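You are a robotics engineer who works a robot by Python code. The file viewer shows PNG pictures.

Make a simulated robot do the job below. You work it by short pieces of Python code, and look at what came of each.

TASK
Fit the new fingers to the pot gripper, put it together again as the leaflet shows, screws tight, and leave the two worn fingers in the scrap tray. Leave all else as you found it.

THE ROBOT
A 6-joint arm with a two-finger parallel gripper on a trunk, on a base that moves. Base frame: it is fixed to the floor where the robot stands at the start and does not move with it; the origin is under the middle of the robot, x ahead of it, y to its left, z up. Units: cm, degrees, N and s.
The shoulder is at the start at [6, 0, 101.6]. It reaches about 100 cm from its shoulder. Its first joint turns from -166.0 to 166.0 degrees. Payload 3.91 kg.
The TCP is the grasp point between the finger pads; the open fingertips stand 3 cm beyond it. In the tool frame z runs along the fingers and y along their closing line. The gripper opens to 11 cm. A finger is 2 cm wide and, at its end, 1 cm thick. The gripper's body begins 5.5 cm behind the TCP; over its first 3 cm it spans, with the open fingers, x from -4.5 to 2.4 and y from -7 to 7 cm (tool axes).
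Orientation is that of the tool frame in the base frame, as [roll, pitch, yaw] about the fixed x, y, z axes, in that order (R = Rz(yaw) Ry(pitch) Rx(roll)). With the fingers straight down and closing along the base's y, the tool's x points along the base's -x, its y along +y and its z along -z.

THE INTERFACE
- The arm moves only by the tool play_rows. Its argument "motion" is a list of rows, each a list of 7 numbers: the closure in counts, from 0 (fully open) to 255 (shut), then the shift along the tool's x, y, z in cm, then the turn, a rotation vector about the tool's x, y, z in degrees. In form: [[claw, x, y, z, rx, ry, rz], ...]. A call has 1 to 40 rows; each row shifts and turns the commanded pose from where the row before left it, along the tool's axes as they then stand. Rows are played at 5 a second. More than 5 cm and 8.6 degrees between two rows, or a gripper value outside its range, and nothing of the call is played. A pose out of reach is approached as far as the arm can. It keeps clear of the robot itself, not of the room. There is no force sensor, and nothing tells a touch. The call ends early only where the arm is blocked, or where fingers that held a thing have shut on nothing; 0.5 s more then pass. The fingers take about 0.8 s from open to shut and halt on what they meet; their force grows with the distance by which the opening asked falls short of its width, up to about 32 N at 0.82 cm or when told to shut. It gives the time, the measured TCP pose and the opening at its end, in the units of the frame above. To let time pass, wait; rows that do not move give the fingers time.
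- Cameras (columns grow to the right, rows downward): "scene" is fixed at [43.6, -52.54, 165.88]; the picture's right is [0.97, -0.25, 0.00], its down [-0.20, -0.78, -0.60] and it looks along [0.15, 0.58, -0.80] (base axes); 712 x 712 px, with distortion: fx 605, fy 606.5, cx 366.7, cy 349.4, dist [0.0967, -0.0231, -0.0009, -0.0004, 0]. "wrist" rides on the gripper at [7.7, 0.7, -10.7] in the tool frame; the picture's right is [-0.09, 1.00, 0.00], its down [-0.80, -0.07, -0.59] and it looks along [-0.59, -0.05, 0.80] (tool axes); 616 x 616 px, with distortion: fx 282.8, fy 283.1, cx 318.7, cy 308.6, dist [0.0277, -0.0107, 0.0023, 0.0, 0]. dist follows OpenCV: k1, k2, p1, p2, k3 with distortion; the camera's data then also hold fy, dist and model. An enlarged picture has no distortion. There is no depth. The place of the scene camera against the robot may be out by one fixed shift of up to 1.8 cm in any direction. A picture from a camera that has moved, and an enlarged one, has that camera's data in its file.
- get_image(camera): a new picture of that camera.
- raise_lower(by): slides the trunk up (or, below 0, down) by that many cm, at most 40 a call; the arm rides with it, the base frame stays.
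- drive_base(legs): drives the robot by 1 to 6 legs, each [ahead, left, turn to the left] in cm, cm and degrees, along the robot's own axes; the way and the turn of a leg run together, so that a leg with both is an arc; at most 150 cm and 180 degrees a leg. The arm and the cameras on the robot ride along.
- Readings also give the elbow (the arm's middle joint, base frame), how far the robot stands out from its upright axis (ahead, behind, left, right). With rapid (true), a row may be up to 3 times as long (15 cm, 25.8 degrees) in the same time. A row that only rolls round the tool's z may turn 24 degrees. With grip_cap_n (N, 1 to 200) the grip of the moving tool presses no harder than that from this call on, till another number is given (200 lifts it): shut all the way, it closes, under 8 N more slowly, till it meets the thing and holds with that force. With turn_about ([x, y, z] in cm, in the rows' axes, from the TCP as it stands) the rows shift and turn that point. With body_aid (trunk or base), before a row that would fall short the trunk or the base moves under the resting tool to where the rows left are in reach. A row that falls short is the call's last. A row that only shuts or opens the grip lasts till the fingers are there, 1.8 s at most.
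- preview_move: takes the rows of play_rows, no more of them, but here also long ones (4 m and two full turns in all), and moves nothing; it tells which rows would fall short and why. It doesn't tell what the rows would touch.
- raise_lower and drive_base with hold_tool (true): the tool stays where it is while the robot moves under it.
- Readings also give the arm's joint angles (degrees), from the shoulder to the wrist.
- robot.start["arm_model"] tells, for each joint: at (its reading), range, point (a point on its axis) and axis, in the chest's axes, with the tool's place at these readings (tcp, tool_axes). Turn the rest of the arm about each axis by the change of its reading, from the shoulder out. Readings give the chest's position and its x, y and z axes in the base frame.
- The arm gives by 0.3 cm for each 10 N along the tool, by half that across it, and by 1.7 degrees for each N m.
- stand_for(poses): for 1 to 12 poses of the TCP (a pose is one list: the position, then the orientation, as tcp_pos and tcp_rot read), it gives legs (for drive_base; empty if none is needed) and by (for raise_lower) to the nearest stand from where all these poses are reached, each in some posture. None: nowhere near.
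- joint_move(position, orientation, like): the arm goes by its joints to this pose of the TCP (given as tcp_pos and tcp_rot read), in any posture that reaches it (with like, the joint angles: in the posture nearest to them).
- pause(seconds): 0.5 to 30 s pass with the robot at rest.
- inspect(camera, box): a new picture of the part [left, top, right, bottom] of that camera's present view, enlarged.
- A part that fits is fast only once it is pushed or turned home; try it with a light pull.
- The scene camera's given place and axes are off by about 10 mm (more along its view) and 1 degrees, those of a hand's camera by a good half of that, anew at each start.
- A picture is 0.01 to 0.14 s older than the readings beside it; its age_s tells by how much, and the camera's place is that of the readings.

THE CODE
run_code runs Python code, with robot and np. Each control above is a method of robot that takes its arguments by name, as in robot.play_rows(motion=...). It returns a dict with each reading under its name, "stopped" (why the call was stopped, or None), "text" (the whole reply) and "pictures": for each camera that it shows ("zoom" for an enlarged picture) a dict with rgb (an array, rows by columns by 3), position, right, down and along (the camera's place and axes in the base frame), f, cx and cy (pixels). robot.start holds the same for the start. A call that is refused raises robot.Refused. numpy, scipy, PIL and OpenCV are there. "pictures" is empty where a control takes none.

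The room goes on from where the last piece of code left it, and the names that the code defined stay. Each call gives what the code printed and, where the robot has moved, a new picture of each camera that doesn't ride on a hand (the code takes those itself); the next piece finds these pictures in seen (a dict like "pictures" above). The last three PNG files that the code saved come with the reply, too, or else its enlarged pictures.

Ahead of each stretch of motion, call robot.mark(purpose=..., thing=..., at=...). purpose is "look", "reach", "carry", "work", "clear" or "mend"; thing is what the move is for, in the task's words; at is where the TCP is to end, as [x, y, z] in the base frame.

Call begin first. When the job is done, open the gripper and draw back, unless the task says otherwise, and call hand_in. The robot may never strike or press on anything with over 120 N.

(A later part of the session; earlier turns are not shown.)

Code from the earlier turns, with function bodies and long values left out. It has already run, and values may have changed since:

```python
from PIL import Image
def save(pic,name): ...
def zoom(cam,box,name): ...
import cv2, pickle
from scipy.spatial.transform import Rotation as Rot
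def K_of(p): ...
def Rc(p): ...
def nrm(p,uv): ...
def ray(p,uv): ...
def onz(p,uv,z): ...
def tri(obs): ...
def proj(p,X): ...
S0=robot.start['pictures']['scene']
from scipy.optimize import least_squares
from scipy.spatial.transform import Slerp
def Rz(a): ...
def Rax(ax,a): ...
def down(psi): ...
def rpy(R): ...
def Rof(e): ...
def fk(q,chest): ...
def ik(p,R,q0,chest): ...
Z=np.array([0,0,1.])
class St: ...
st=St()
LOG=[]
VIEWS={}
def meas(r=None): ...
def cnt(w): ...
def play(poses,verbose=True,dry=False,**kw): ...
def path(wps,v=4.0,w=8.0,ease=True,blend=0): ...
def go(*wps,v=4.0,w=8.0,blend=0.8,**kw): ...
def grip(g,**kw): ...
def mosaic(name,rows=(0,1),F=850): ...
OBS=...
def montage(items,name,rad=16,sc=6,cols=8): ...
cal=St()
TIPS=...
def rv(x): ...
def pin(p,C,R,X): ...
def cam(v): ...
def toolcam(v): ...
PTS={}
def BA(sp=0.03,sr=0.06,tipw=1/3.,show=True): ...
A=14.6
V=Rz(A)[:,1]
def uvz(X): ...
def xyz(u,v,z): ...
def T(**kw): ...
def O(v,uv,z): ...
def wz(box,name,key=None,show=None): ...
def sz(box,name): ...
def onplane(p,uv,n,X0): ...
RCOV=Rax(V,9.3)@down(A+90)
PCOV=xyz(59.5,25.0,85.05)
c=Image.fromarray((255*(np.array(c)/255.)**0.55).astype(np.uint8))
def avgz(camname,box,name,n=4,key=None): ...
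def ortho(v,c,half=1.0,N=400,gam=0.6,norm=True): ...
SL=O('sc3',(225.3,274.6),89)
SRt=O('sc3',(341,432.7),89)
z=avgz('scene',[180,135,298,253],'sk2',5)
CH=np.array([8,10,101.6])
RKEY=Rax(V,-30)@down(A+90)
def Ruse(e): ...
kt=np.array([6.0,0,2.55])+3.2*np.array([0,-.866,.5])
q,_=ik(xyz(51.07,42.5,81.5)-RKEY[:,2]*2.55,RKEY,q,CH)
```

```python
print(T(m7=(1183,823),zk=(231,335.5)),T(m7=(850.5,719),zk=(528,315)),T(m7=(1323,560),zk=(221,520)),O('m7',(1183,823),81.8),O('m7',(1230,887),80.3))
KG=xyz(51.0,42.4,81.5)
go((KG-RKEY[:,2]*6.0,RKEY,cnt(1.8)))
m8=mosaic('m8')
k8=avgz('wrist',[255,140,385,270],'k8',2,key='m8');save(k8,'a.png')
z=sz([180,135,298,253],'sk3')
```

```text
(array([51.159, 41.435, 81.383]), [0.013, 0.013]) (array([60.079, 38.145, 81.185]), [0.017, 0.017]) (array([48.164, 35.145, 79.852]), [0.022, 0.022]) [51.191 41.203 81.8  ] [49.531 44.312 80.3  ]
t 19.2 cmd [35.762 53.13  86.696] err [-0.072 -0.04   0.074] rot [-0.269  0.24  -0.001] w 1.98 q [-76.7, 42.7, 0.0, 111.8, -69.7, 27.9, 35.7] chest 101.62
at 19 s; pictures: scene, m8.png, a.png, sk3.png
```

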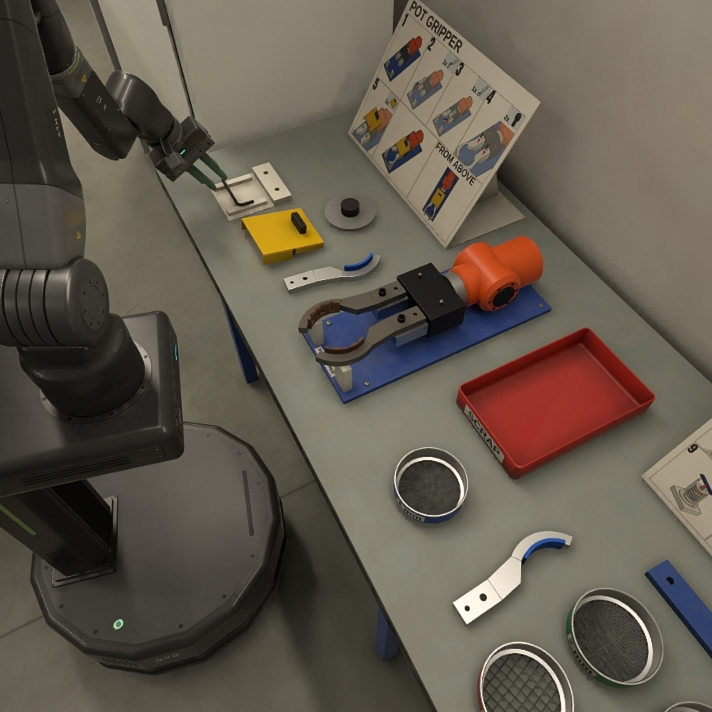

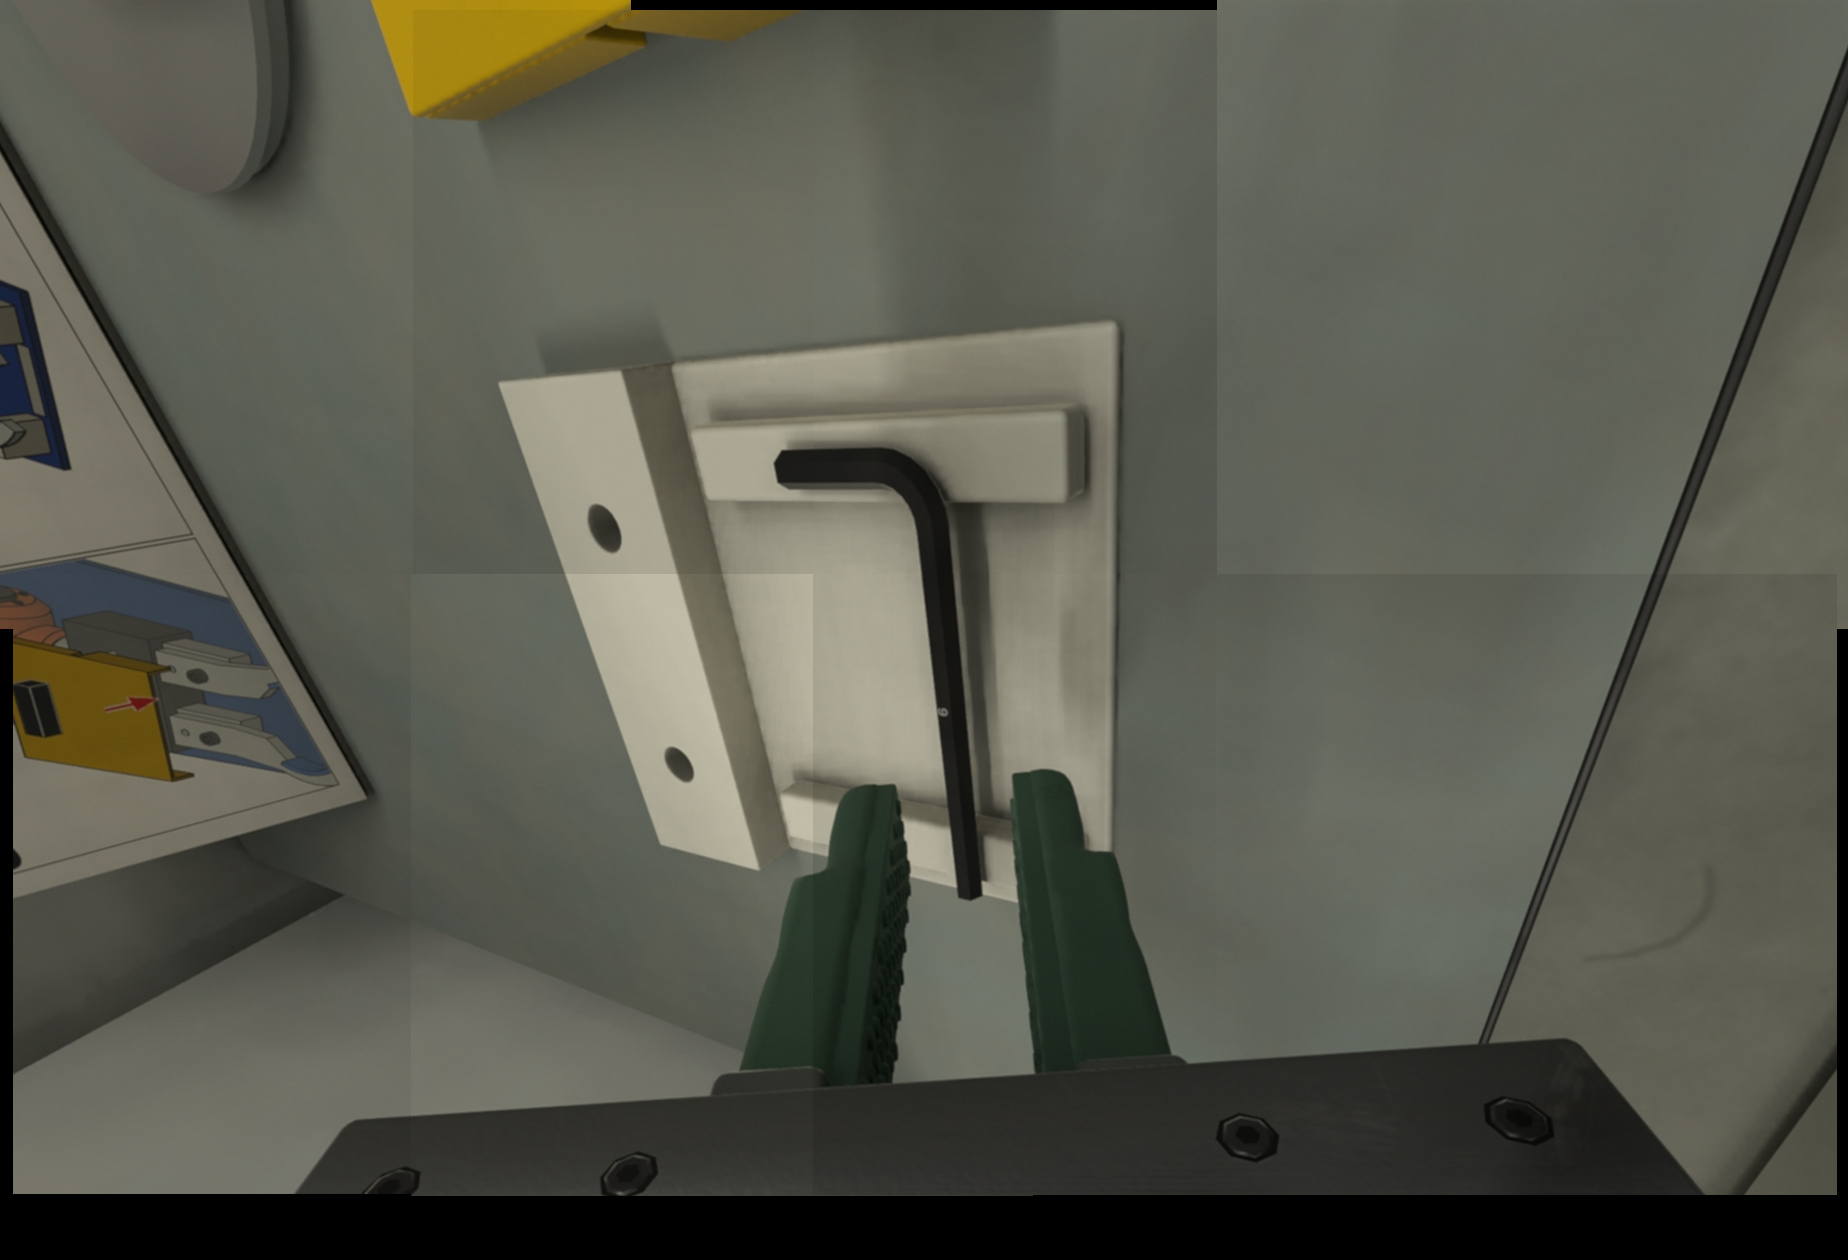

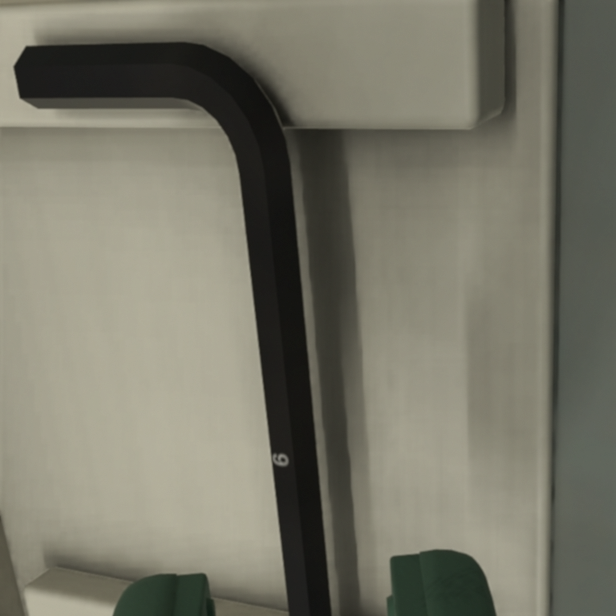

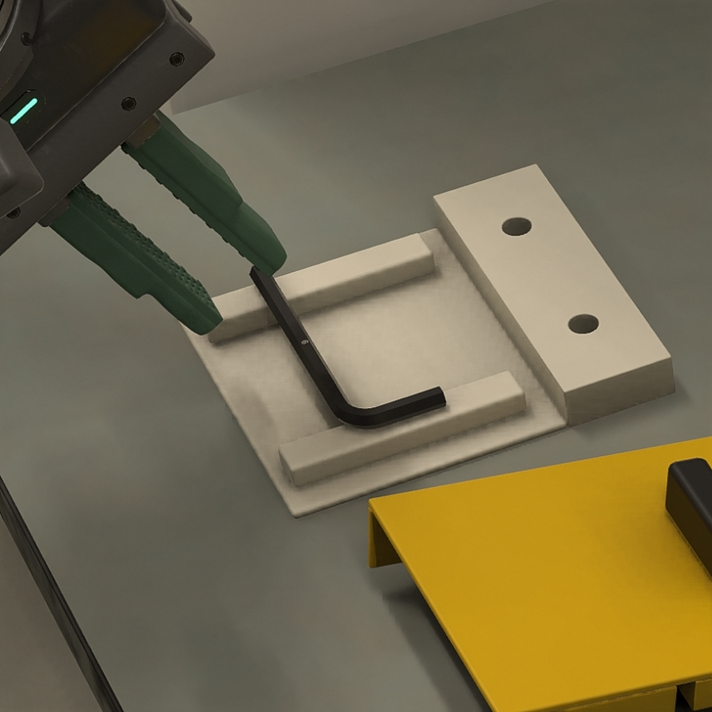

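```python
def add(n,**kw): OBS.setdefault(n,{}).update(kw)
add('hole2',m7=(850.5,719),m8=(604.5,528),sk3=(583.5,323.5))
add('hole1',m7=(885.5,899.5),m8=(679,764),zk=(457,211),sk3=(517,226.5))
add('six',m7=(1183,823),m8=(942.5,712),zk=(231,335.5),k8=(280.5,460))
add('hb1',m7=(755,611),m8=(498,382),zk=(623,351),sk3=(672,359))
add('hb2',m7=(907,601),m8=(622,370),zk=(509,388),sk3=(565,391))
add('hb3',m7=(957,974),m8=(759,870),zk=(368,179),sk3=(433,196))
add('hb4',m8=(660,844),zk=(478,145),sk3=(537,165))
add('hp1',m7=(1323,560),m8=(1115,323))
add('rib1',m7=(1300,618),m8=(1066,411))
add('rib2',m7=(965,688),m8=(708,500))
add('leafc',m7=(343,994),m8=(335,785))
add('leafd',m7=(184,767),m8=(195,538))
add('covBL2',m7=(711,414),m8=(412,116))
add('covFL2',m7=(1308,361),m6=(1420,1011),sk3=(369,500))
add('boltFR',m4=(1635,244));add('boltBR',m4=(132,432));add('lab1',m4=(1661,681));add('lab2',m4=(1619,685));add('oRj',m4=(1751,373));add('oLj',m4=(1552,900));add('oRelb',m4=(1611,582));add('oLelb',m4=(1541,784))
add('oRj',sc3=(165,600));add('oLelb',sc3=(72,389));add('oRelb',sc3=(146,498))
TIPS=[t for t in TIPS if t[0]!='m3']
BA(show=False)
for n in PTS: print(n,uvz(PTS[n]))
def Tt(v,uv,z): return onz(toolcam(v),uv,z)
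print(Tt('m8',(896,785),3),Tt('m8',(1013,774),3),Tt('m7',(860,788),3),Tt('m7',(1049,771),3),Tt('m3',(807,793),3),Tt('m3',(1104,765),3),Tt('m2',(705,801),3),Tt('m2',(1212,756),3))
```

```text
hand [ 0.021  0.023 -0.102 -0.04  -0.372  0.474] sd [0.034 0.032 0.09  0.08  0.08  0.072]
scene [-0.949  0.483 -1.103 -0.504 -0.361 -0.747] tip [-0.049 -0.122]
rms 0.9149022110046393 [('covFL', 'zs2', [-0.6, -3.2]), ('hb1', 'sk3', [-0.7, -2.1]), ('tip', 'm2', [2.3, 2.4]), ('tip', 'm2', [-1.1, -2.6])]
m1 [ 0.002 -0.016 -0.01  -0.037  0.01   0.012]
m2 [-0.016  0.016  0.002  0.014  0.019  0.089]
m3 [ 0.009 -0.023  0.014 -0.012 -0.022 -0.005]
m4 [-0.013  0.022 -0.005  0.01   0.032 -0.051]
m6 [ 0.04   0.042 -0.009  0.002 -0.01  -0.035]
m7 [-0.018 -0.001  0.019  0.006  0.036 -0.1  ]
m8 [ 0.001 -0.04  -0.009 -0.023 -0.021  0.064]
boltFR [ 54.034 -13.181  81.246]
boltFL [53.963  1.031 81.469]
boltBR [ 89.577 -13.143  81.088]
lab1 [49.474 -2.702 81.07 ]
lab2 [50.629 -2.689 81.058]
covFR [ 60.246 -11.483  89.866]
covFL [60.283 -0.457 89.964]
covBR [ 72.789 -11.524  89.904]
covBL [72.676 -0.581 90.164]
oRtip [48.205 -8.455 88.186]
oRelb [57.089 -8.133 88.368]
oRj [ 55.916 -11.382  88.337]
oLelb [57.093 -3.861 88.353]
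oLj [55.881 -0.608 88.355]
Asmall [52.145 12.841 81.374]
Abig [54.722 12.61  81.377]
Ac1 [50.884 11.484 81.368]
Ac2 [51.127 14.328 81.455]
Bbig [ 51.762 -49.469  81.301]
Bc1 [ 53.656 -47.907  81.21 ]
hole2 [60.009 38.063 81.495]
hole1 [59.971 44.006 81.535]
six [51.126 41.375 81.731]
hb1 [62.015 35.085 81.451]
hb2 [58.047 35.1   81.449]
hb3 [58.001 46.971 81.551]
hb4 [61.975 46.962 81.526]
hp1 [48.106 35.165 80.11 ]
rib1 [48.622 36.249 80.907]
rib2 [56.883 37.527 81.106]
leafc [82.483 48.542 81.327]
leafd [82.703 38.85  81.132]
covBL2 [61.998 30.765 81.311]
covFL2 [49.64  30.792 83.55 ]
[ 0.866 -1.058  3.   ] [0.872 1.044 3.   ] [ 0.872 -1.711  3.   ] [0.866 1.684 3.   ] [ 0.869 -2.68   3.   ] [0.885 2.656 3.   ] [ 0.895 -4.557  3.   ] [0.868 4.543 3.   ]
at 19 s; pictures: none, as the robot has not moved
```

```python
from scipy.spatial import ConvexHull
from scipy.ndimage import map_coordinates
def keysecs(Ll,Ls,rb,af=0.6,n=6):
    # key frame: origin where the legs' axes meet; x along short leg, y along long leg, z normal
    rr=af/np.sqrt(3);hx=[(rr*np.cos(a),rr*np.sin(a)) for a in np.radians(np.arange(0,360,60))]
    cs=[(np.array([0,Ll,0]),np.array([-1,0,0]))]
    for a in np.linspace(0,np.pi/2,n+1):
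        o=np.array([-np.cos(a),-np.sin(a),0]);cs.append((np.array([rb,rb,0])+rb*o,o))
    cs.append((np.array([Ls,0,0]),np.array([0,-1,0])))
    return np.array([[c+o*a+Z*b for a,b in hx] for c,o in cs])
def pj(p,X):
    c=(X-p['position'])@Rc(p);return np.stack([p['f']*c[...,0]/c[...,2]+p['cx'],p['f']*c[...,1]/c[...,2]+p['cy']],-1)
def sdf(uvs,pts):
    d=[]
    for i in range(len(uvs)-1):
        h=ConvexHull(np.vstack([uvs[i],uvs[i+1]]));d.append((pts@h.equations[:,:2].T+h.equations[:,2]).max(1))
    return np.min(d,0)
def outline(uvs,step=3):
    P=[];N=[]
    for i in range(len(uvs)-1):
        pts=np.vstack([uvs[i],uvs[i+1]]);h=ConvexHull(pts)
        for s,e in zip(h.simplices,h.equations):
            a,b=pts[s];k=int(np.linalg.norm(b-a)/step)
            for t in (np.arange(k)+.5)/max(k,1): P.append(a+t*(b-a));N.append(e[:2])
    P=np.array(P);N=np.array(N);ok=sdf(uvs,P+N*1.0)>0.7
    return P[ok],N[ok]
def edges(p,P,N,rad,ming=4,sign=1,mask=None):
    g=p.get('fl',p['rgb']).astype(float).mean(2);s=np.arange(-rad,rad+.01,.25);out=[]
    for a,n in zip(P,N):
        if min(a)<rad+2 or a[0]>g.shape[1]-rad-2 or a[1]>g.shape[0]-rad-2 or (mask and not mask(a)): continue
        q=a+s[:,None]*n;f=lambda q:map_coordinates(g,[q[:,1],q[:,0]],order=1)
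        d=(f(q+n)-f(q-n))/2;d=np.abs(d) if sign==0 else d*sign;i=d.argmax()
        if d[i]>ming and 2<i<len(s)-3:
            w=np.clip(d-0.6*d[i],0,None)*(np.abs(s-s[i])<2.5);out.append(a+n*(w@s)/w.sum())
    return np.array(out)
def overlay(p,curves,name,box=None,sc=2,gam=0.6,pts=None):
    im=(255*(np.clip(p.get('fl',p['rgb']),0,255)/255.)**gam).astype(np.uint8);box=box or [0,0,im.shape[1],im.shape[0]]
    im=cv2.warpAffine(im,np.array([[sc,0,-sc*box[0]],[0,sc,-sc*box[1]]],float),(int(sc*(box[2]-box[0])),int(sc*(box[3]-box[1]))),flags=cv2.INTER_CUBIC)
    for c,col in curves:
        for a in c: cv2.circle(im,tuple(int(round(t)) for t in (np.array(a)-box[:2])*sc*16),14,col,-1,cv2.LINE_AA,4)
    if name: Image.fromarray(im).save(name)
    return im
def keyworld(x): return (keysecs(x[4],x[5],x[6],x[7])@Rz(A+x[3]).T)+xyz(*x[:3])
x=np.array([51.1,37.0,81.43,0,9.3,3.4,0.95,0.6])
msk={'m7':lambda a:a[1]<850,'m8':lambda a:True,'k8':lambda a:True}
for rad in(8,4,3):
    E={v:edges(VIEWS[v],*outline(pj(cam(v),keyworld(x))),rad,mask=msk[v]) for v in msk}
    s=least_squares(lambda x:np.concatenate([sdf(pj(cam(v),keyworld(x)),E[v]) for v in E]),x,loss='soft_l1',f_scale=.5);x=s.x;print(x,np.sqrt(np.mean(s.fun**2)))
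KEY0=x.copy()
a=overlay(VIEWS['m8'],[(outline(pj(cam('m8'),keyworld(x)))[0],(255,0,0))],None,[740,420,1040,920]);b=overlay(VIEWS['m7'],[(outline(pj(cam('m7'),keyworld(x)))[0],(255,0,0))],None,[1000,520,1300,1020])
Image.fromarray(np.hstack([a,b])).save('a.png')
print(O('m8',(1000,819),80.2),O('m7',(1230,887),80.2),O('m7',(1230,904),81.13))
```

```text
[51.107 36.956 81.397 -0.281  9.125  3.244  0.957  0.588] 0.7742921212632361
[51.107 36.957 81.397 -0.297  9.124  3.243  0.955  0.588] 0.4273693514948254
[51.106 36.957 81.398 -0.305  9.124  3.244  0.956  0.588] 0.4144120034805232
[50.852 44.653 80.2  ] [49.454 44.528 80.2  ] [49.56  44.506 81.13 ]
at 19 s; pictures: a.png
```

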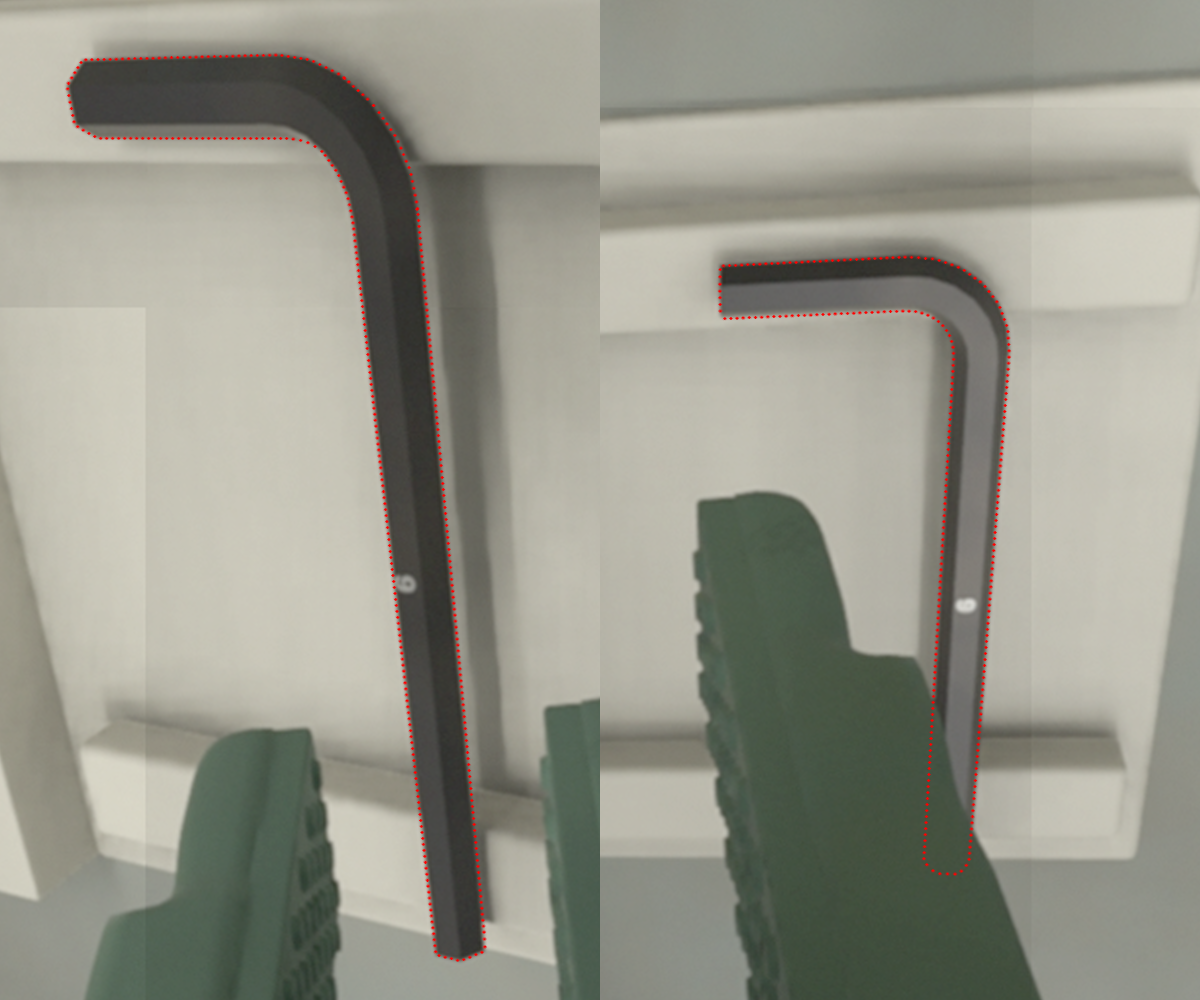

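```python
RK=Rz(-0.3)@RKEY;KG=xyz(51.138,43.0,81.40);PK=KG-RK[:,2]*2.42
robot.mark(purpose='reach',thing='hex key',at=PK.tolist())
st.g=cnt(1.15)
go((PK-RK[:,2]*1.5,RK,None),(PK,None,None),v=1.2,blend=.4)
a=avgz('wrist',[230,110,420,300],'k9',1)
grip(255)
b=avgz('wrist',[230,110,420,300],'k10',1)
Image.fromarray(np.hstack([a['rgb'],b['rgb']])).save('a.png');z=sz([180,135,298,253],'sk4')
```

```text
t 20.6 cmd [37.475 54.203 83.496] err [-0.245  0.047  0.284] rot [-0.074  0.291  0.   ] w 1.15 q [-73.9, 47.8, 0.0, 109.6, -76.6, 26.0, 41.1] chest 101.63  
t 21.4 cmd [37.475 54.203 83.496] err [-0.175  0.037  0.154] rot [-0.146  0.169 -0.   ] w 0.52 q [-73.9, 47.8, 0.0, 109.4, -76.2, 26.2, 40.7] chest 101.62
at 21 s; pictures: scene, a.png, sk4.png
```

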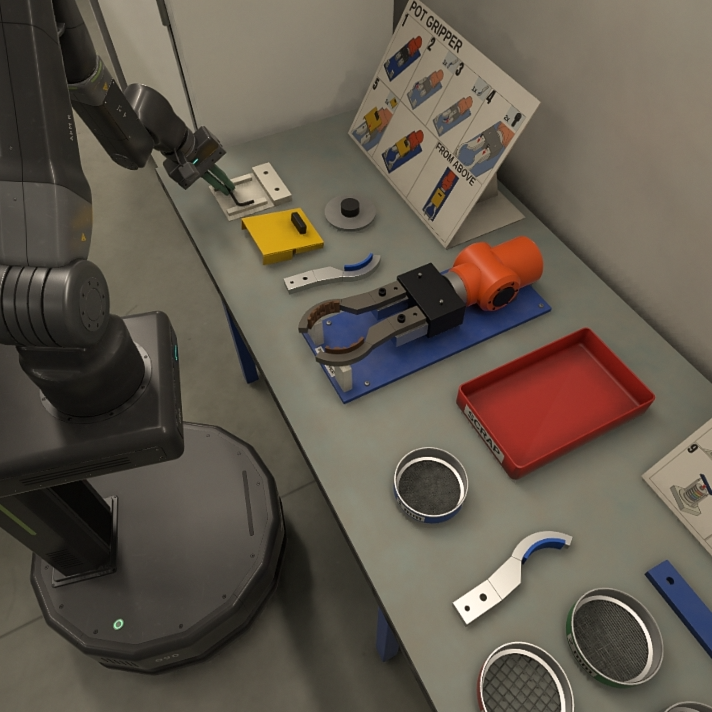

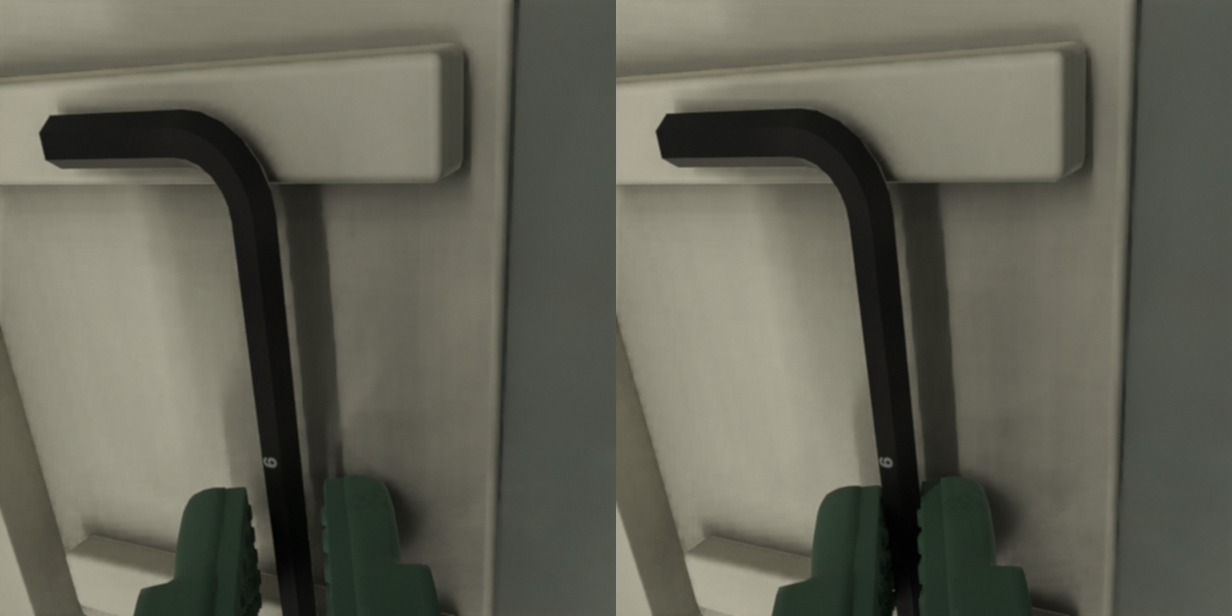

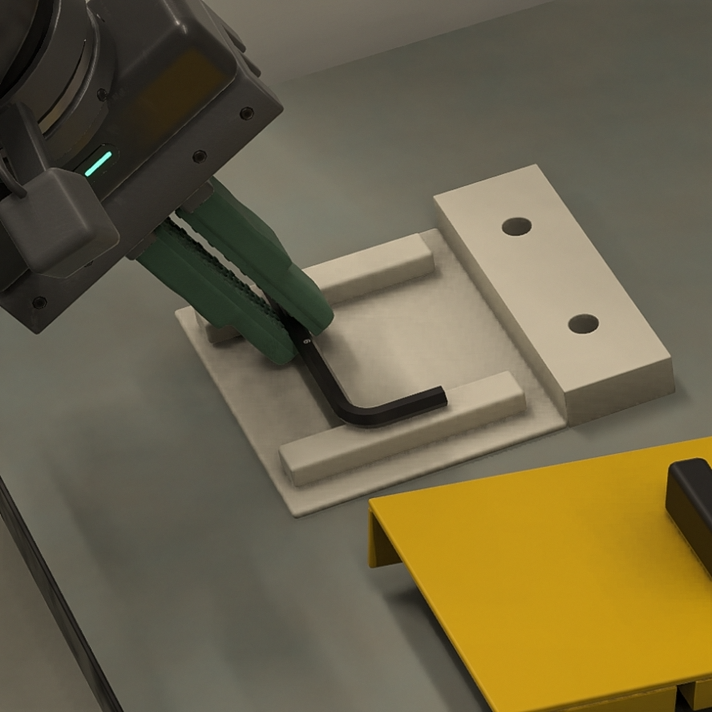

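```python
def simjoints(rows,every=1):
    q=np.array(st.r['joint angles']);ch=np.array(st.r['chest position'])
    for i,(p,R,g) in enumerate(rows):
        q,e=ik(p,R,q,ch)
        if i%every==0 or i==len(rows)-1: print(i,uvz(p).round(1),q.round(0),round(e,2),'wrist',uvz(fk(q,ch)[2][5]).round(1))
SL=O('sc3',(225.3,274.6),89.15);SRt=O('sc3',(341,432.7),89.15);print(SL,SRt)
kt=np.array([6.04,0,2.55])+3.24*np.array([0,-.866,.5])
R=Ruse(120);p=xyz(*SL)+[0,0,2.5]-R@kt
rows=path([(PK+[0,0,4],None,None),(xyz(52,33,97),Slerp([0,1],Rot.from_matrix([RK,R]))(0.3).as_matrix(),None),(p+xyz(-1,4,2),Slerp([0,1],Rot.from_matrix([RK,R]))(0.94).as_matrix(),None),(p,R,None)],blend=0.9)
simjoints(rows);play(rows,dry=True)
print(T(m7=(373,1001),m8=(367,797)))
for h in(100,105,110): print(O(S0,(540,103),h))
```

```text
[62.432 -2.792 89.15 ] [62.435 -9.173 89.15 ]
0 [49.9 43.  85.1] [-74.  46.   0. 109. -73.  27.  37.] 0.0 wrist [ 39.7  43.1 102.8]
1 [50.1 42.  87.8] [-74.  42.   0. 109. -62.  28.  25.] 0.0 wrist [ 40.4  42.1 105.8]
2 [50.6 39.6 90.7] [-72.  37.   0. 105. -36.  32.  -5.] 0.0 wrist [ 43.3  40.1 109.8]
3 [51.2 36.8 93.4] [-68.  33.   0. 101. -19.  41. -27.] 0.0 wrist [ 46.4  37.7 113.3]
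4 [51.9 33.9 95.8] [-64.  31.   0.  97.  -9.  52. -43.] 0.0 wrist [ 49.6  35.3 116.1]
5 [52.8 30.7 97. ] [-58.  31.   0.  93.  -4.  61. -54.] 0.0 wrist [ 53.1  32.9 117.4]
6 [53.8 27.3 97.3] [-53.  32.   0.  90.  -1.  69. -64.] 0.0 wrist [ 56.7  30.3 117.3]
7 [55.  24.  97.4] [-48.  35.   0.  86.  -1.  77. -71.] 0.0 wrist [ 60.3  27.7 116.8]
8 [56.1 20.6 97.6] [-43.  38.   0.  83.  -1.  85. -78.] 0.0 wrist [ 63.7  25.2 116. ]
9 [57.2 17.2 97.7] [-39.  41.   0.  79.  -3.  93. -85.] 0.0 wrist [ 67.   22.7 114.8]
10 [58.3 13.8 97.9] [-36.  45.   0.  76.  -5. 100. -91.] 0.0 wrist [ 70.   20.3 113.4]
11 [59.4 10.4 98. ] [-32.  49.   0.  73.  -9. 106. -96.] 0.0 wrist [ 72.8  17.9 111.6]
12 [60.4  7.  97.6] [ -29.   53.    0.   70.  -13.  111. -102.] 0.0 wrist [ 75.1  15.3 109.2]
13 [61.   4.7 96.7] [ -27.   55.    0.   69.  -16.  112. -105.] 0.0 wrist [ 76.2  13.4 107.5]
14 [61.3  3.5 96.2] [ -26.   56.    0.   69.  -17.  113. -106.] 0.0 wrist [ 76.7  12.4 106.4]
every row is in reach
(array([82.341, 49.548, 80.535]), [0.029, 0.029])
[105.093  15.176 100.   ]
[ 99.154   9.286 105.   ]
[ 93.215   3.397 110.   ]
at 21 s; pictures: scene
```

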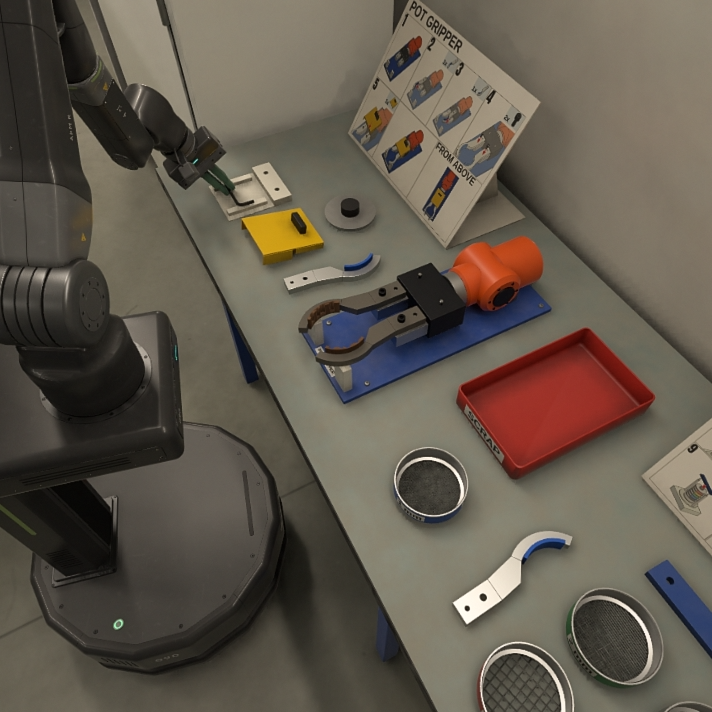

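```python
R=Ruse(126);p=xyz(*SL)+xyz(-0.8,2.0,3.0)-R@kt
robot.mark(purpose='carry',thing='hex key to the left screw',at=(xyz(*SL)-[0,0,.4]-Ruse(120)@kt).tolist())
go((PK+[0,0,4],None,None),(xyz(52,33,96),Slerp([0,1],Rot.from_matrix([RK,R]))(0.3).as_matrix(),None),(p,R,None),blend=0.9,v=3.5,w=7)
m9=mosaic('m9');z=sz([330,225,448,343],'sc4')
```

```text
t 24.7 cmd [56.576 20.309 96.665] err [-2.776  4.881 -0.045] rot [  6.863 -10.785  -4.205] w 0.01 q [-34.7, 47.9, 0.0, 77.1, -10.9, 101.6, -97.4] chest 101.7 STOP stopped in row 15: the held thing left the tool; the commanded pose is now the measured one
clock: 24.7
tcp_pos: [53.8, 25.19, 96.62]
tcp_rot: [132.3, -3.5, -44.0]
gripper_width: 0.01
joint angles: [-34.7, 47.9, 0.0, 77.1, -10.9, 101.6, -97.4]
elbow: [37.45, 26.14, 134.15]
joints allow a turn about the tool's z of: [270.0, -70.0]
trunk travel left (down, up): [-43.1, 10.9]
robot x, y, heading: [7.61, 9.86, 0.0]
stands out: [61.9, 28.0, 37.4, 28.0]
chest position: [8.03, 10.29, 101.7]
chest axes: [[1.0, 0.0001, -0.0011], [-0.0001, 1.0, -0.0011], [0.0011, 0.0011, 1.0]]
stopped in row 15: the held thing left the tool; the commanded pose is now the measured one
at 25 s; pictures: scene, m9.png, sc4.png
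```

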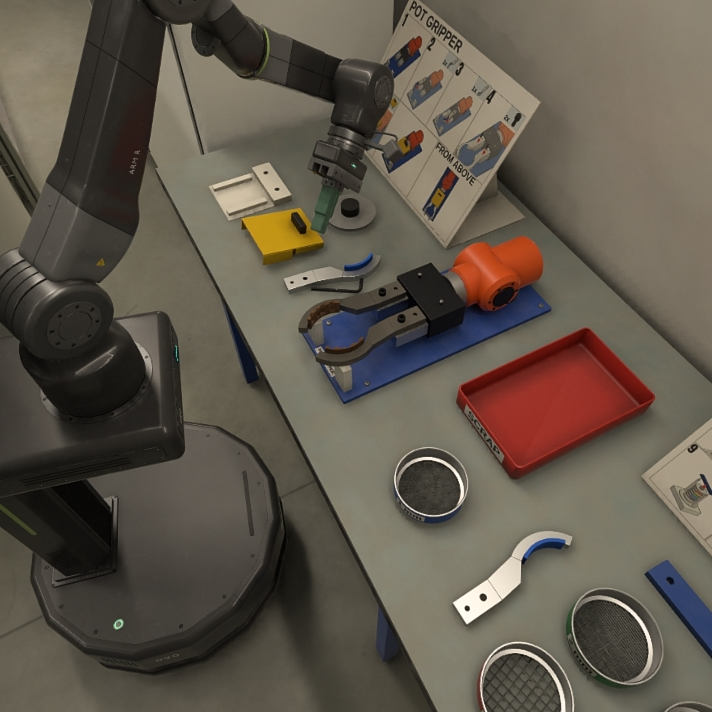

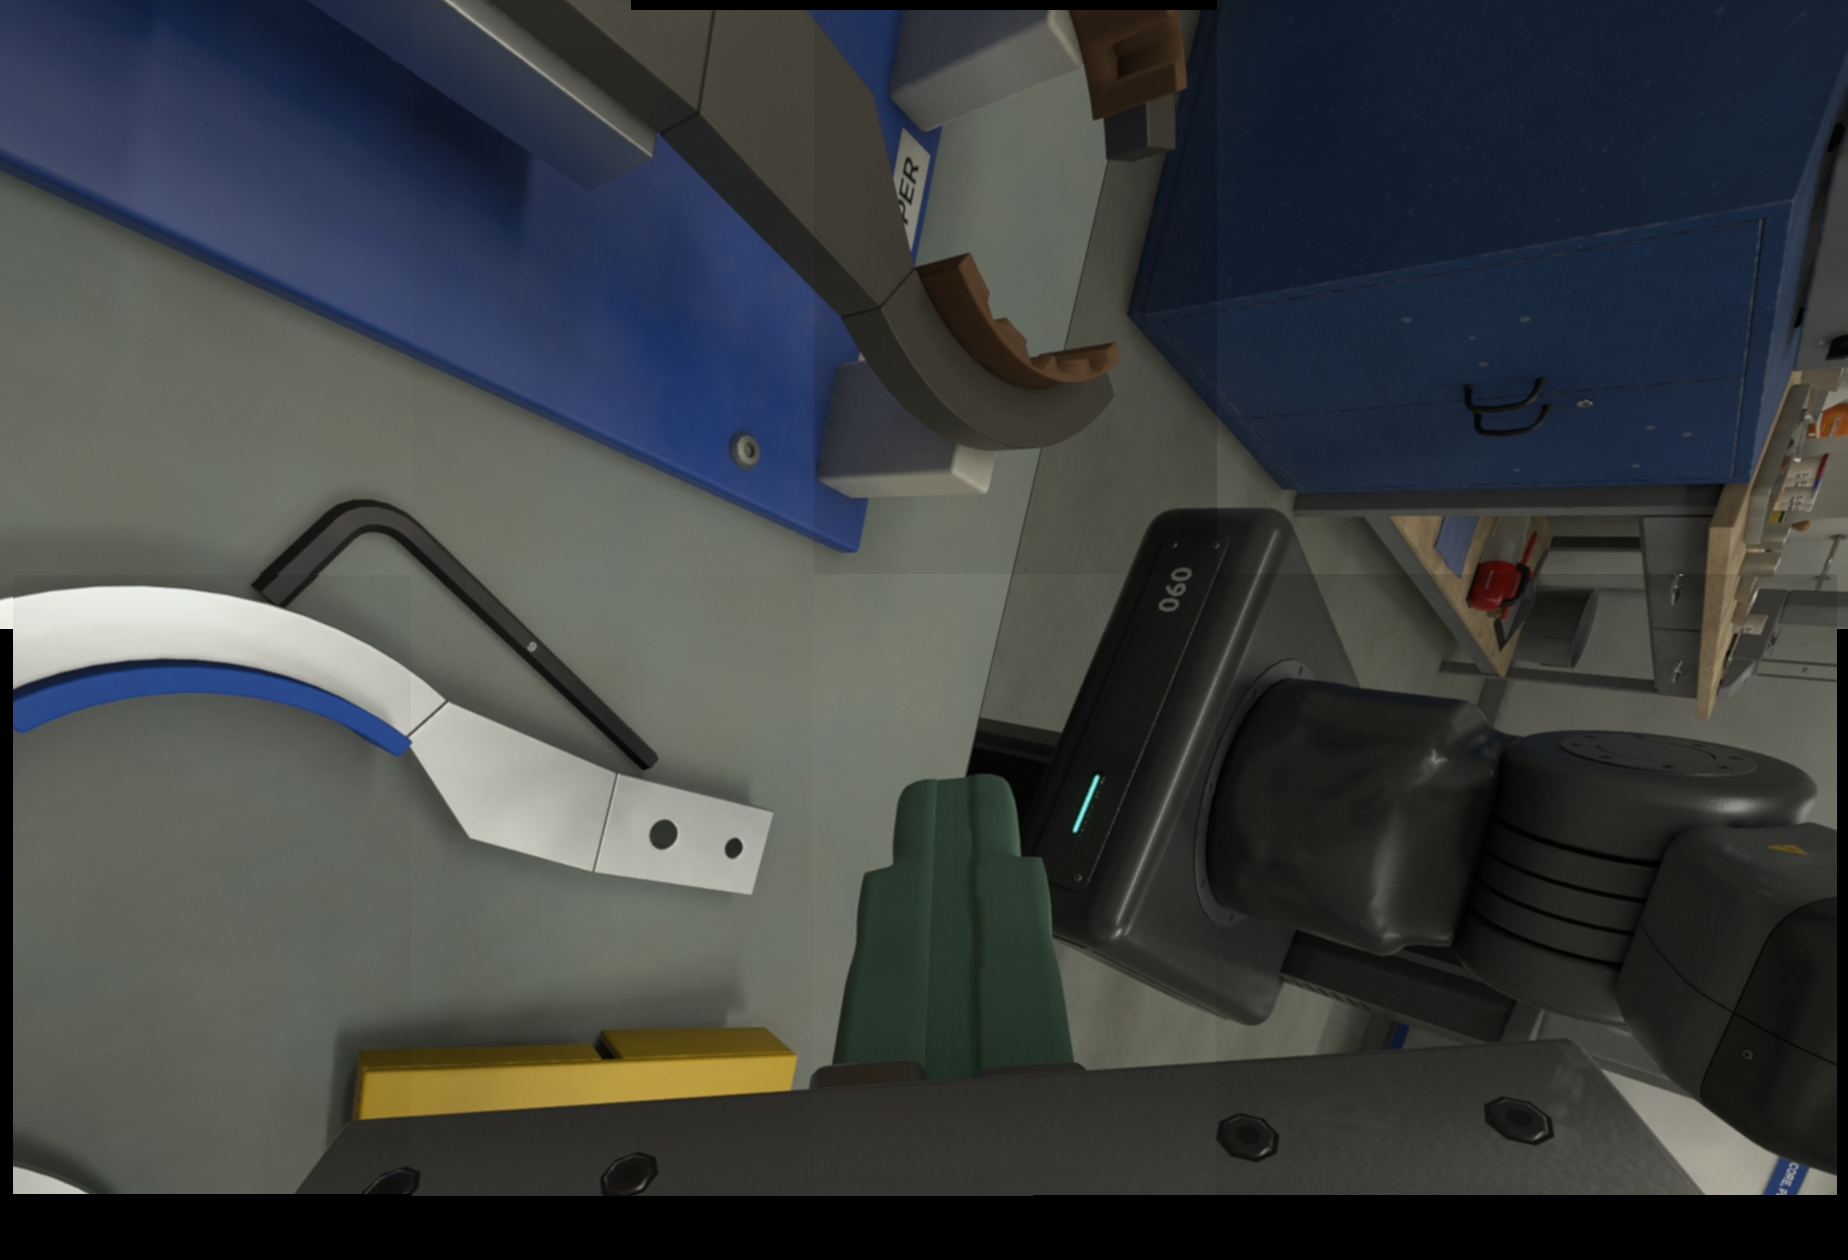

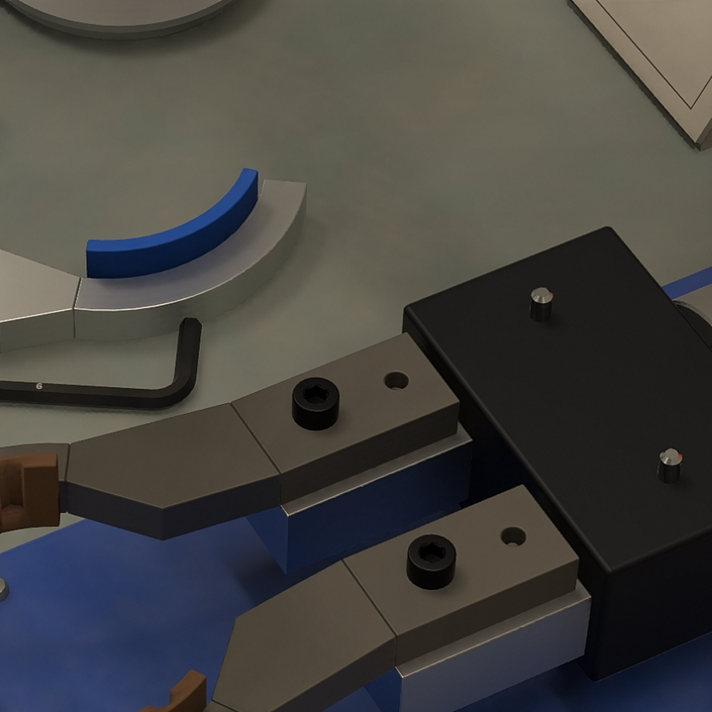

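```python
def pnp(v,obs,P0,R0,sp=.15,sr=.15):
    p=VIEWS[v]
    def f(x):
        R=rv(x[3:])@R0;C=P0+x[:3]+R@cal.t
        return np.r_[np.concatenate([pin(p,C,R@cal.R,PTS[n])-uv for n,uv in obs.items()]),x[:3]/sp,x[3:]/sr]
    s=least_squares(f,np.zeros(6),loss='soft_l1',f_scale=2);print('pnp',s.x,dict(zip(obs,s.fun[:-6].reshape(-1,2).round(1).tolist())))
    return P0+s.x[:3],rv(s.x[3:])@R0
free=[l for l in LOG[:-3]]
BIASP=np.mean([l['mp']-l['P'] for l in free],0);BIASR=np.mean([Rot.from_matrix(l['mR']@l['R'].T).as_rotvec(degrees=True) for l in free],0);print(BIASP,BIASR)
mp,mR=meas()
o9=dict(boltFL=(749,450),oLj=(879,308),oLelb=(874,96),Asmall=(733.5,847.5),Abig=(663.5,834),Ac1=(773,814),Ac2=(752,894))
P,R=pnp('m9',o9,mp-BIASP,rv(-BIASR)@mR)
st.P,st.R=P,R;VIEWS['m9'].update(P=P.copy(),R=R.copy());print(uvz(P))
z=avgz('scene',[275,225,393,343],'sc5',2);save(z,'b.png')
print(pj(cam('sc5'),np.array([PTS[n] for n in('Asmall','Abig','Ac1','Ac2')])))
a=O('m9',(650,762),80.4);b=O('m9',(400,518),80.4);c=O('m9',(268,594),80.4);print(a,b,c,np.degrees(np.arctan2(*(a-b)[[1,0]])))
for uv in[(447,701),(408,736),(471,838),(617,774),(594,872),(240,598),(130,586),(855,552),(0,168)]: print(uv,O('m9',uv,81.35 if uv[1]>560 else 80.1))
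```

```text
[-0.136  0.005  0.019] [-0.079  0.113 -0.15 ]
pnp [ 0.051  0.02   0.069 -0.055  0.01   0.014] {'boltFL': [6.3, -4.0], 'oLj': [1.3, 0.1], 'oLelb': [-2.8, 0.4], 'Asmall': [-0.2, 1.4], 'Abig': [0.0, 1.0], 'Ac1': [-1.1, -1.2], 'Ac2': [0.0, 0.1]}
[58.597 10.783 96.67 ]
[[102.792 344.604]
 [182.263 320.531]
 [ 82.957 388.278]
 [ 52.733 322.722]]
[54.998 10.563 80.4  ] [62.137  5.95  80.4  ] [64.419  8.358 80.4  ] 147.13254236477667
(447, 701) [61.03   9.848 81.35 ]
(408, 736) [61.772 10.84  81.35 ]
(471, 838) [60.104 13.198 81.35 ]
(617, 774) [56.475 10.981 81.35 ]
(594, 872) [56.704 13.908 81.35 ]
(240, 598) [65.03   8.577 81.35 ]
(130, 586) [66.653  8.833 81.35 ]
(855, 552) [48.529  2.192 80.1  ]
(0, 168) [68.389  2.431 80.1  ]
at 25 s; pictures: b.png
```

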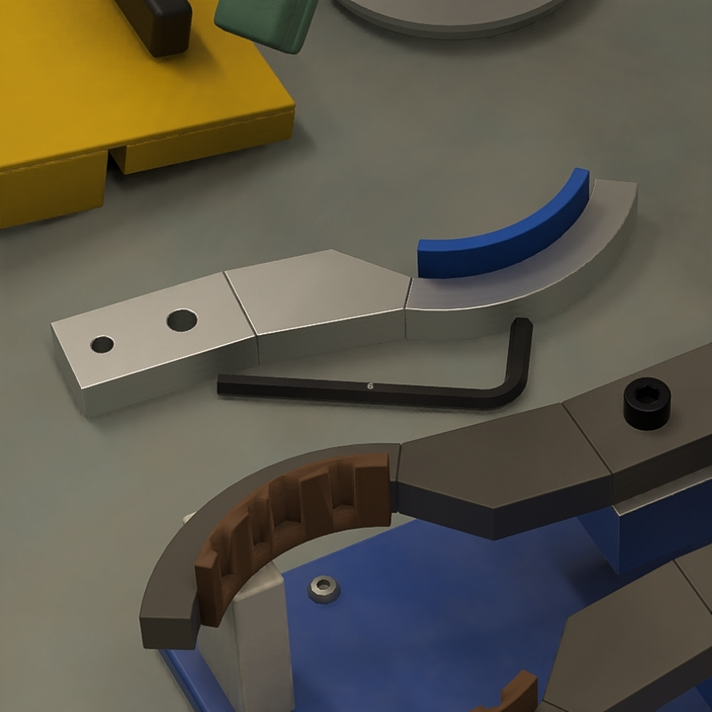

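```python
print(Tt('m9',(349,1120),-5.5),Tt('m9',(1573,1040),-5.5),Tt('m9',(897,800),2.4),Tt('m9',(1015,790),2.4),Tt('m9',(864,874),1.0),Tt('m9',(1042,858),1.0))
for uv in[(897,800),(893,864),(864,874),(857,950),(832,1064),(815,1072)]: print(onplane(toolcam('m9'),uv,np.array([1,0,0.]),[.95,0,0]))
KD=KEY0[4:].copy()
x=np.array([62.6,5.6,80.4,57.1])
kw=lambda x:keyworld(np.r_[x,KD])
msk={'m9':lambda a:not(a[0]<300 and a[1]>590),'sc5':lambda a:True}
for rad in(8,4,3):
    E={v:edges(VIEWS[v],*outline(pj(cam(v),kw(x))),rad,mask=msk[v]) for v in msk}
    s=least_squares(lambda x:np.concatenate([sdf(pj(cam(v),kw(x)),E[v]) for v in E]),x,loss='soft_l1',f_scale=.5);x=s.x;print(x,np.sqrt(np.mean(s.fun**2)))
KEY1=x.copy()
KS=keysecs(*KD)
def fitkey(v,t0,R0,mask,rads=(10,5,3),show=None,prior=(1.,20.)):
    c=toolcam(v);x=np.zeros(6);m=lambda x:KS@(rv(x[3:])@R0).T+t0+x[:3]
    for rad in rads:
        E=edges(VIEWS[v],*outline(pj(c,m(x))),rad,mask=mask,ming=2.5)
        s=least_squares(lambda x:np.r_[sdf(pj(c,m(x)),E),x[:3]/prior[0],x[3:]/prior[1]],x,loss='soft_l1',f_scale=.5);x=s.x
    t,R=t0+x[:3],rv(x[3:])@R0
    g=t-R[:,1]*t[0]/R[0,1]
    print(v,'rms',np.sqrt(np.mean(s.fun**2)).round(2),len(E),'grip pt',g,'lever',np.linalg.norm(g-t).round(3),'L',R[:,1],'S',R[:,0],'tip',t+R[:,0]*KD[1])
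    if show: overlay(VIEWS[v],[(outline(pj(c,m(x)))[0],(255,0,0))],show,sc=1.5)
    return t,R
t0=RK.T@(xyz(*KEY0[:3])-PK);R0=RK.T@Rz(A+KEY0[3])
for v in('k9','k10'): fitkey(v,t0,R0,lambda a:a[1]<465,show='a.png')
```

```text
[ 2.207 -5.506 -5.5  ] [ 2.125  5.461 -5.5  ] [ 0.878 -1.005  2.4  ] [0.865 1.046 2.4  ] [ 0.308 -1.557  1.   ] [0.323 1.374 1.   ]
[ 0.95  -0.987  2.261]
[ 0.95  -0.934  0.196]
[ 0.95  -1.362 -0.018]
[ 0.95  -1.293 -1.883]
[ 0.95  -1.383 -3.965]
[ 0.95  -1.564 -4.072]
[62.708  5.682 80.312 57.758] 1.2954793414460415
[62.708  5.683 80.316 57.754] 0.6656060746561229
[62.709  5.683 80.316 57.757] 0.6137449298483016
k9 rms 0.39 342 grip pt [ 0.    -0.003  2.584] lever 6.03 L [-1.     0.002 -0.001] S [-0.003 -0.867  0.498] tip [ 6.022 -2.829  4.208]
k10 rms 0.37 344 grip pt [ 0.    -0.013  2.56 ] lever 6.037 L [-1.    -0.004 -0.001] S [ 0.003 -0.869  0.495] tip [ 6.045 -2.808  4.175]
at 25 s; pictures: a.png
```

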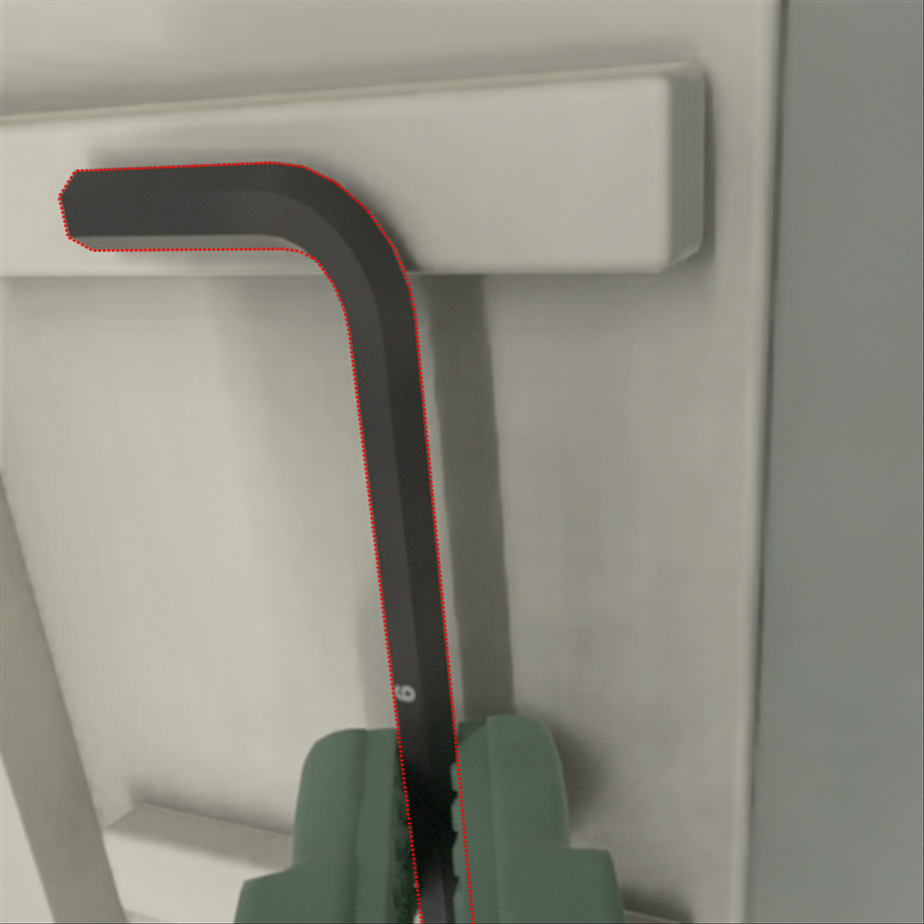

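```python
RK1=down(A+KEY1[3]+90);G1=xyz(*KEY1[:3])+Rz(A+KEY1[3])[:,1]*3.5;P1=np.r_[G1[:2],82.9]
robot.mark(purpose='mend',thing='dropped hex key',at=P1.tolist())
go((P1+xyz(0,1,9),Slerp([0,1],Rot.from_matrix([st.R,RK1]))(0.85).as_matrix(),cnt(1.5)),(P1+[0,0,5],RK1,None),(P1+[0,0,2.0],RK1,None))
k=avgz('wrist',[215,130,405,320],'k11',1)
def keyguess(K): return st.R.T@(xyz(*K[:3])-st.P),st.R.T@Rz(A+K[3])
t,R=fitkey('k11',*keyguess(KEY1),lambda a:a[1]<390,show='a.png');print(uvz(st.P+st.R@t))
```

```text
t 27.4 cmd [55.916 22.367 84.9  ] err [-0.306  0.153  0.   ] rot [-0.034  0.221 -0.257] w 1.54 q [-25.0, 41.9, 0.0, 100.5, 0.2, 37.8, -137.3] chest 101.7  
k11 rms 0.16 229 grip pt [ 0.    -0.034  4.48 ] lever 3.522 L [-1.     0.002 -0.029] S [-0.002 -1.     0.005] tip [ 3.514 -3.285  4.596]
[62.748  5.707 80.32 ]
at 27 s; pictures: scene, a.png
```

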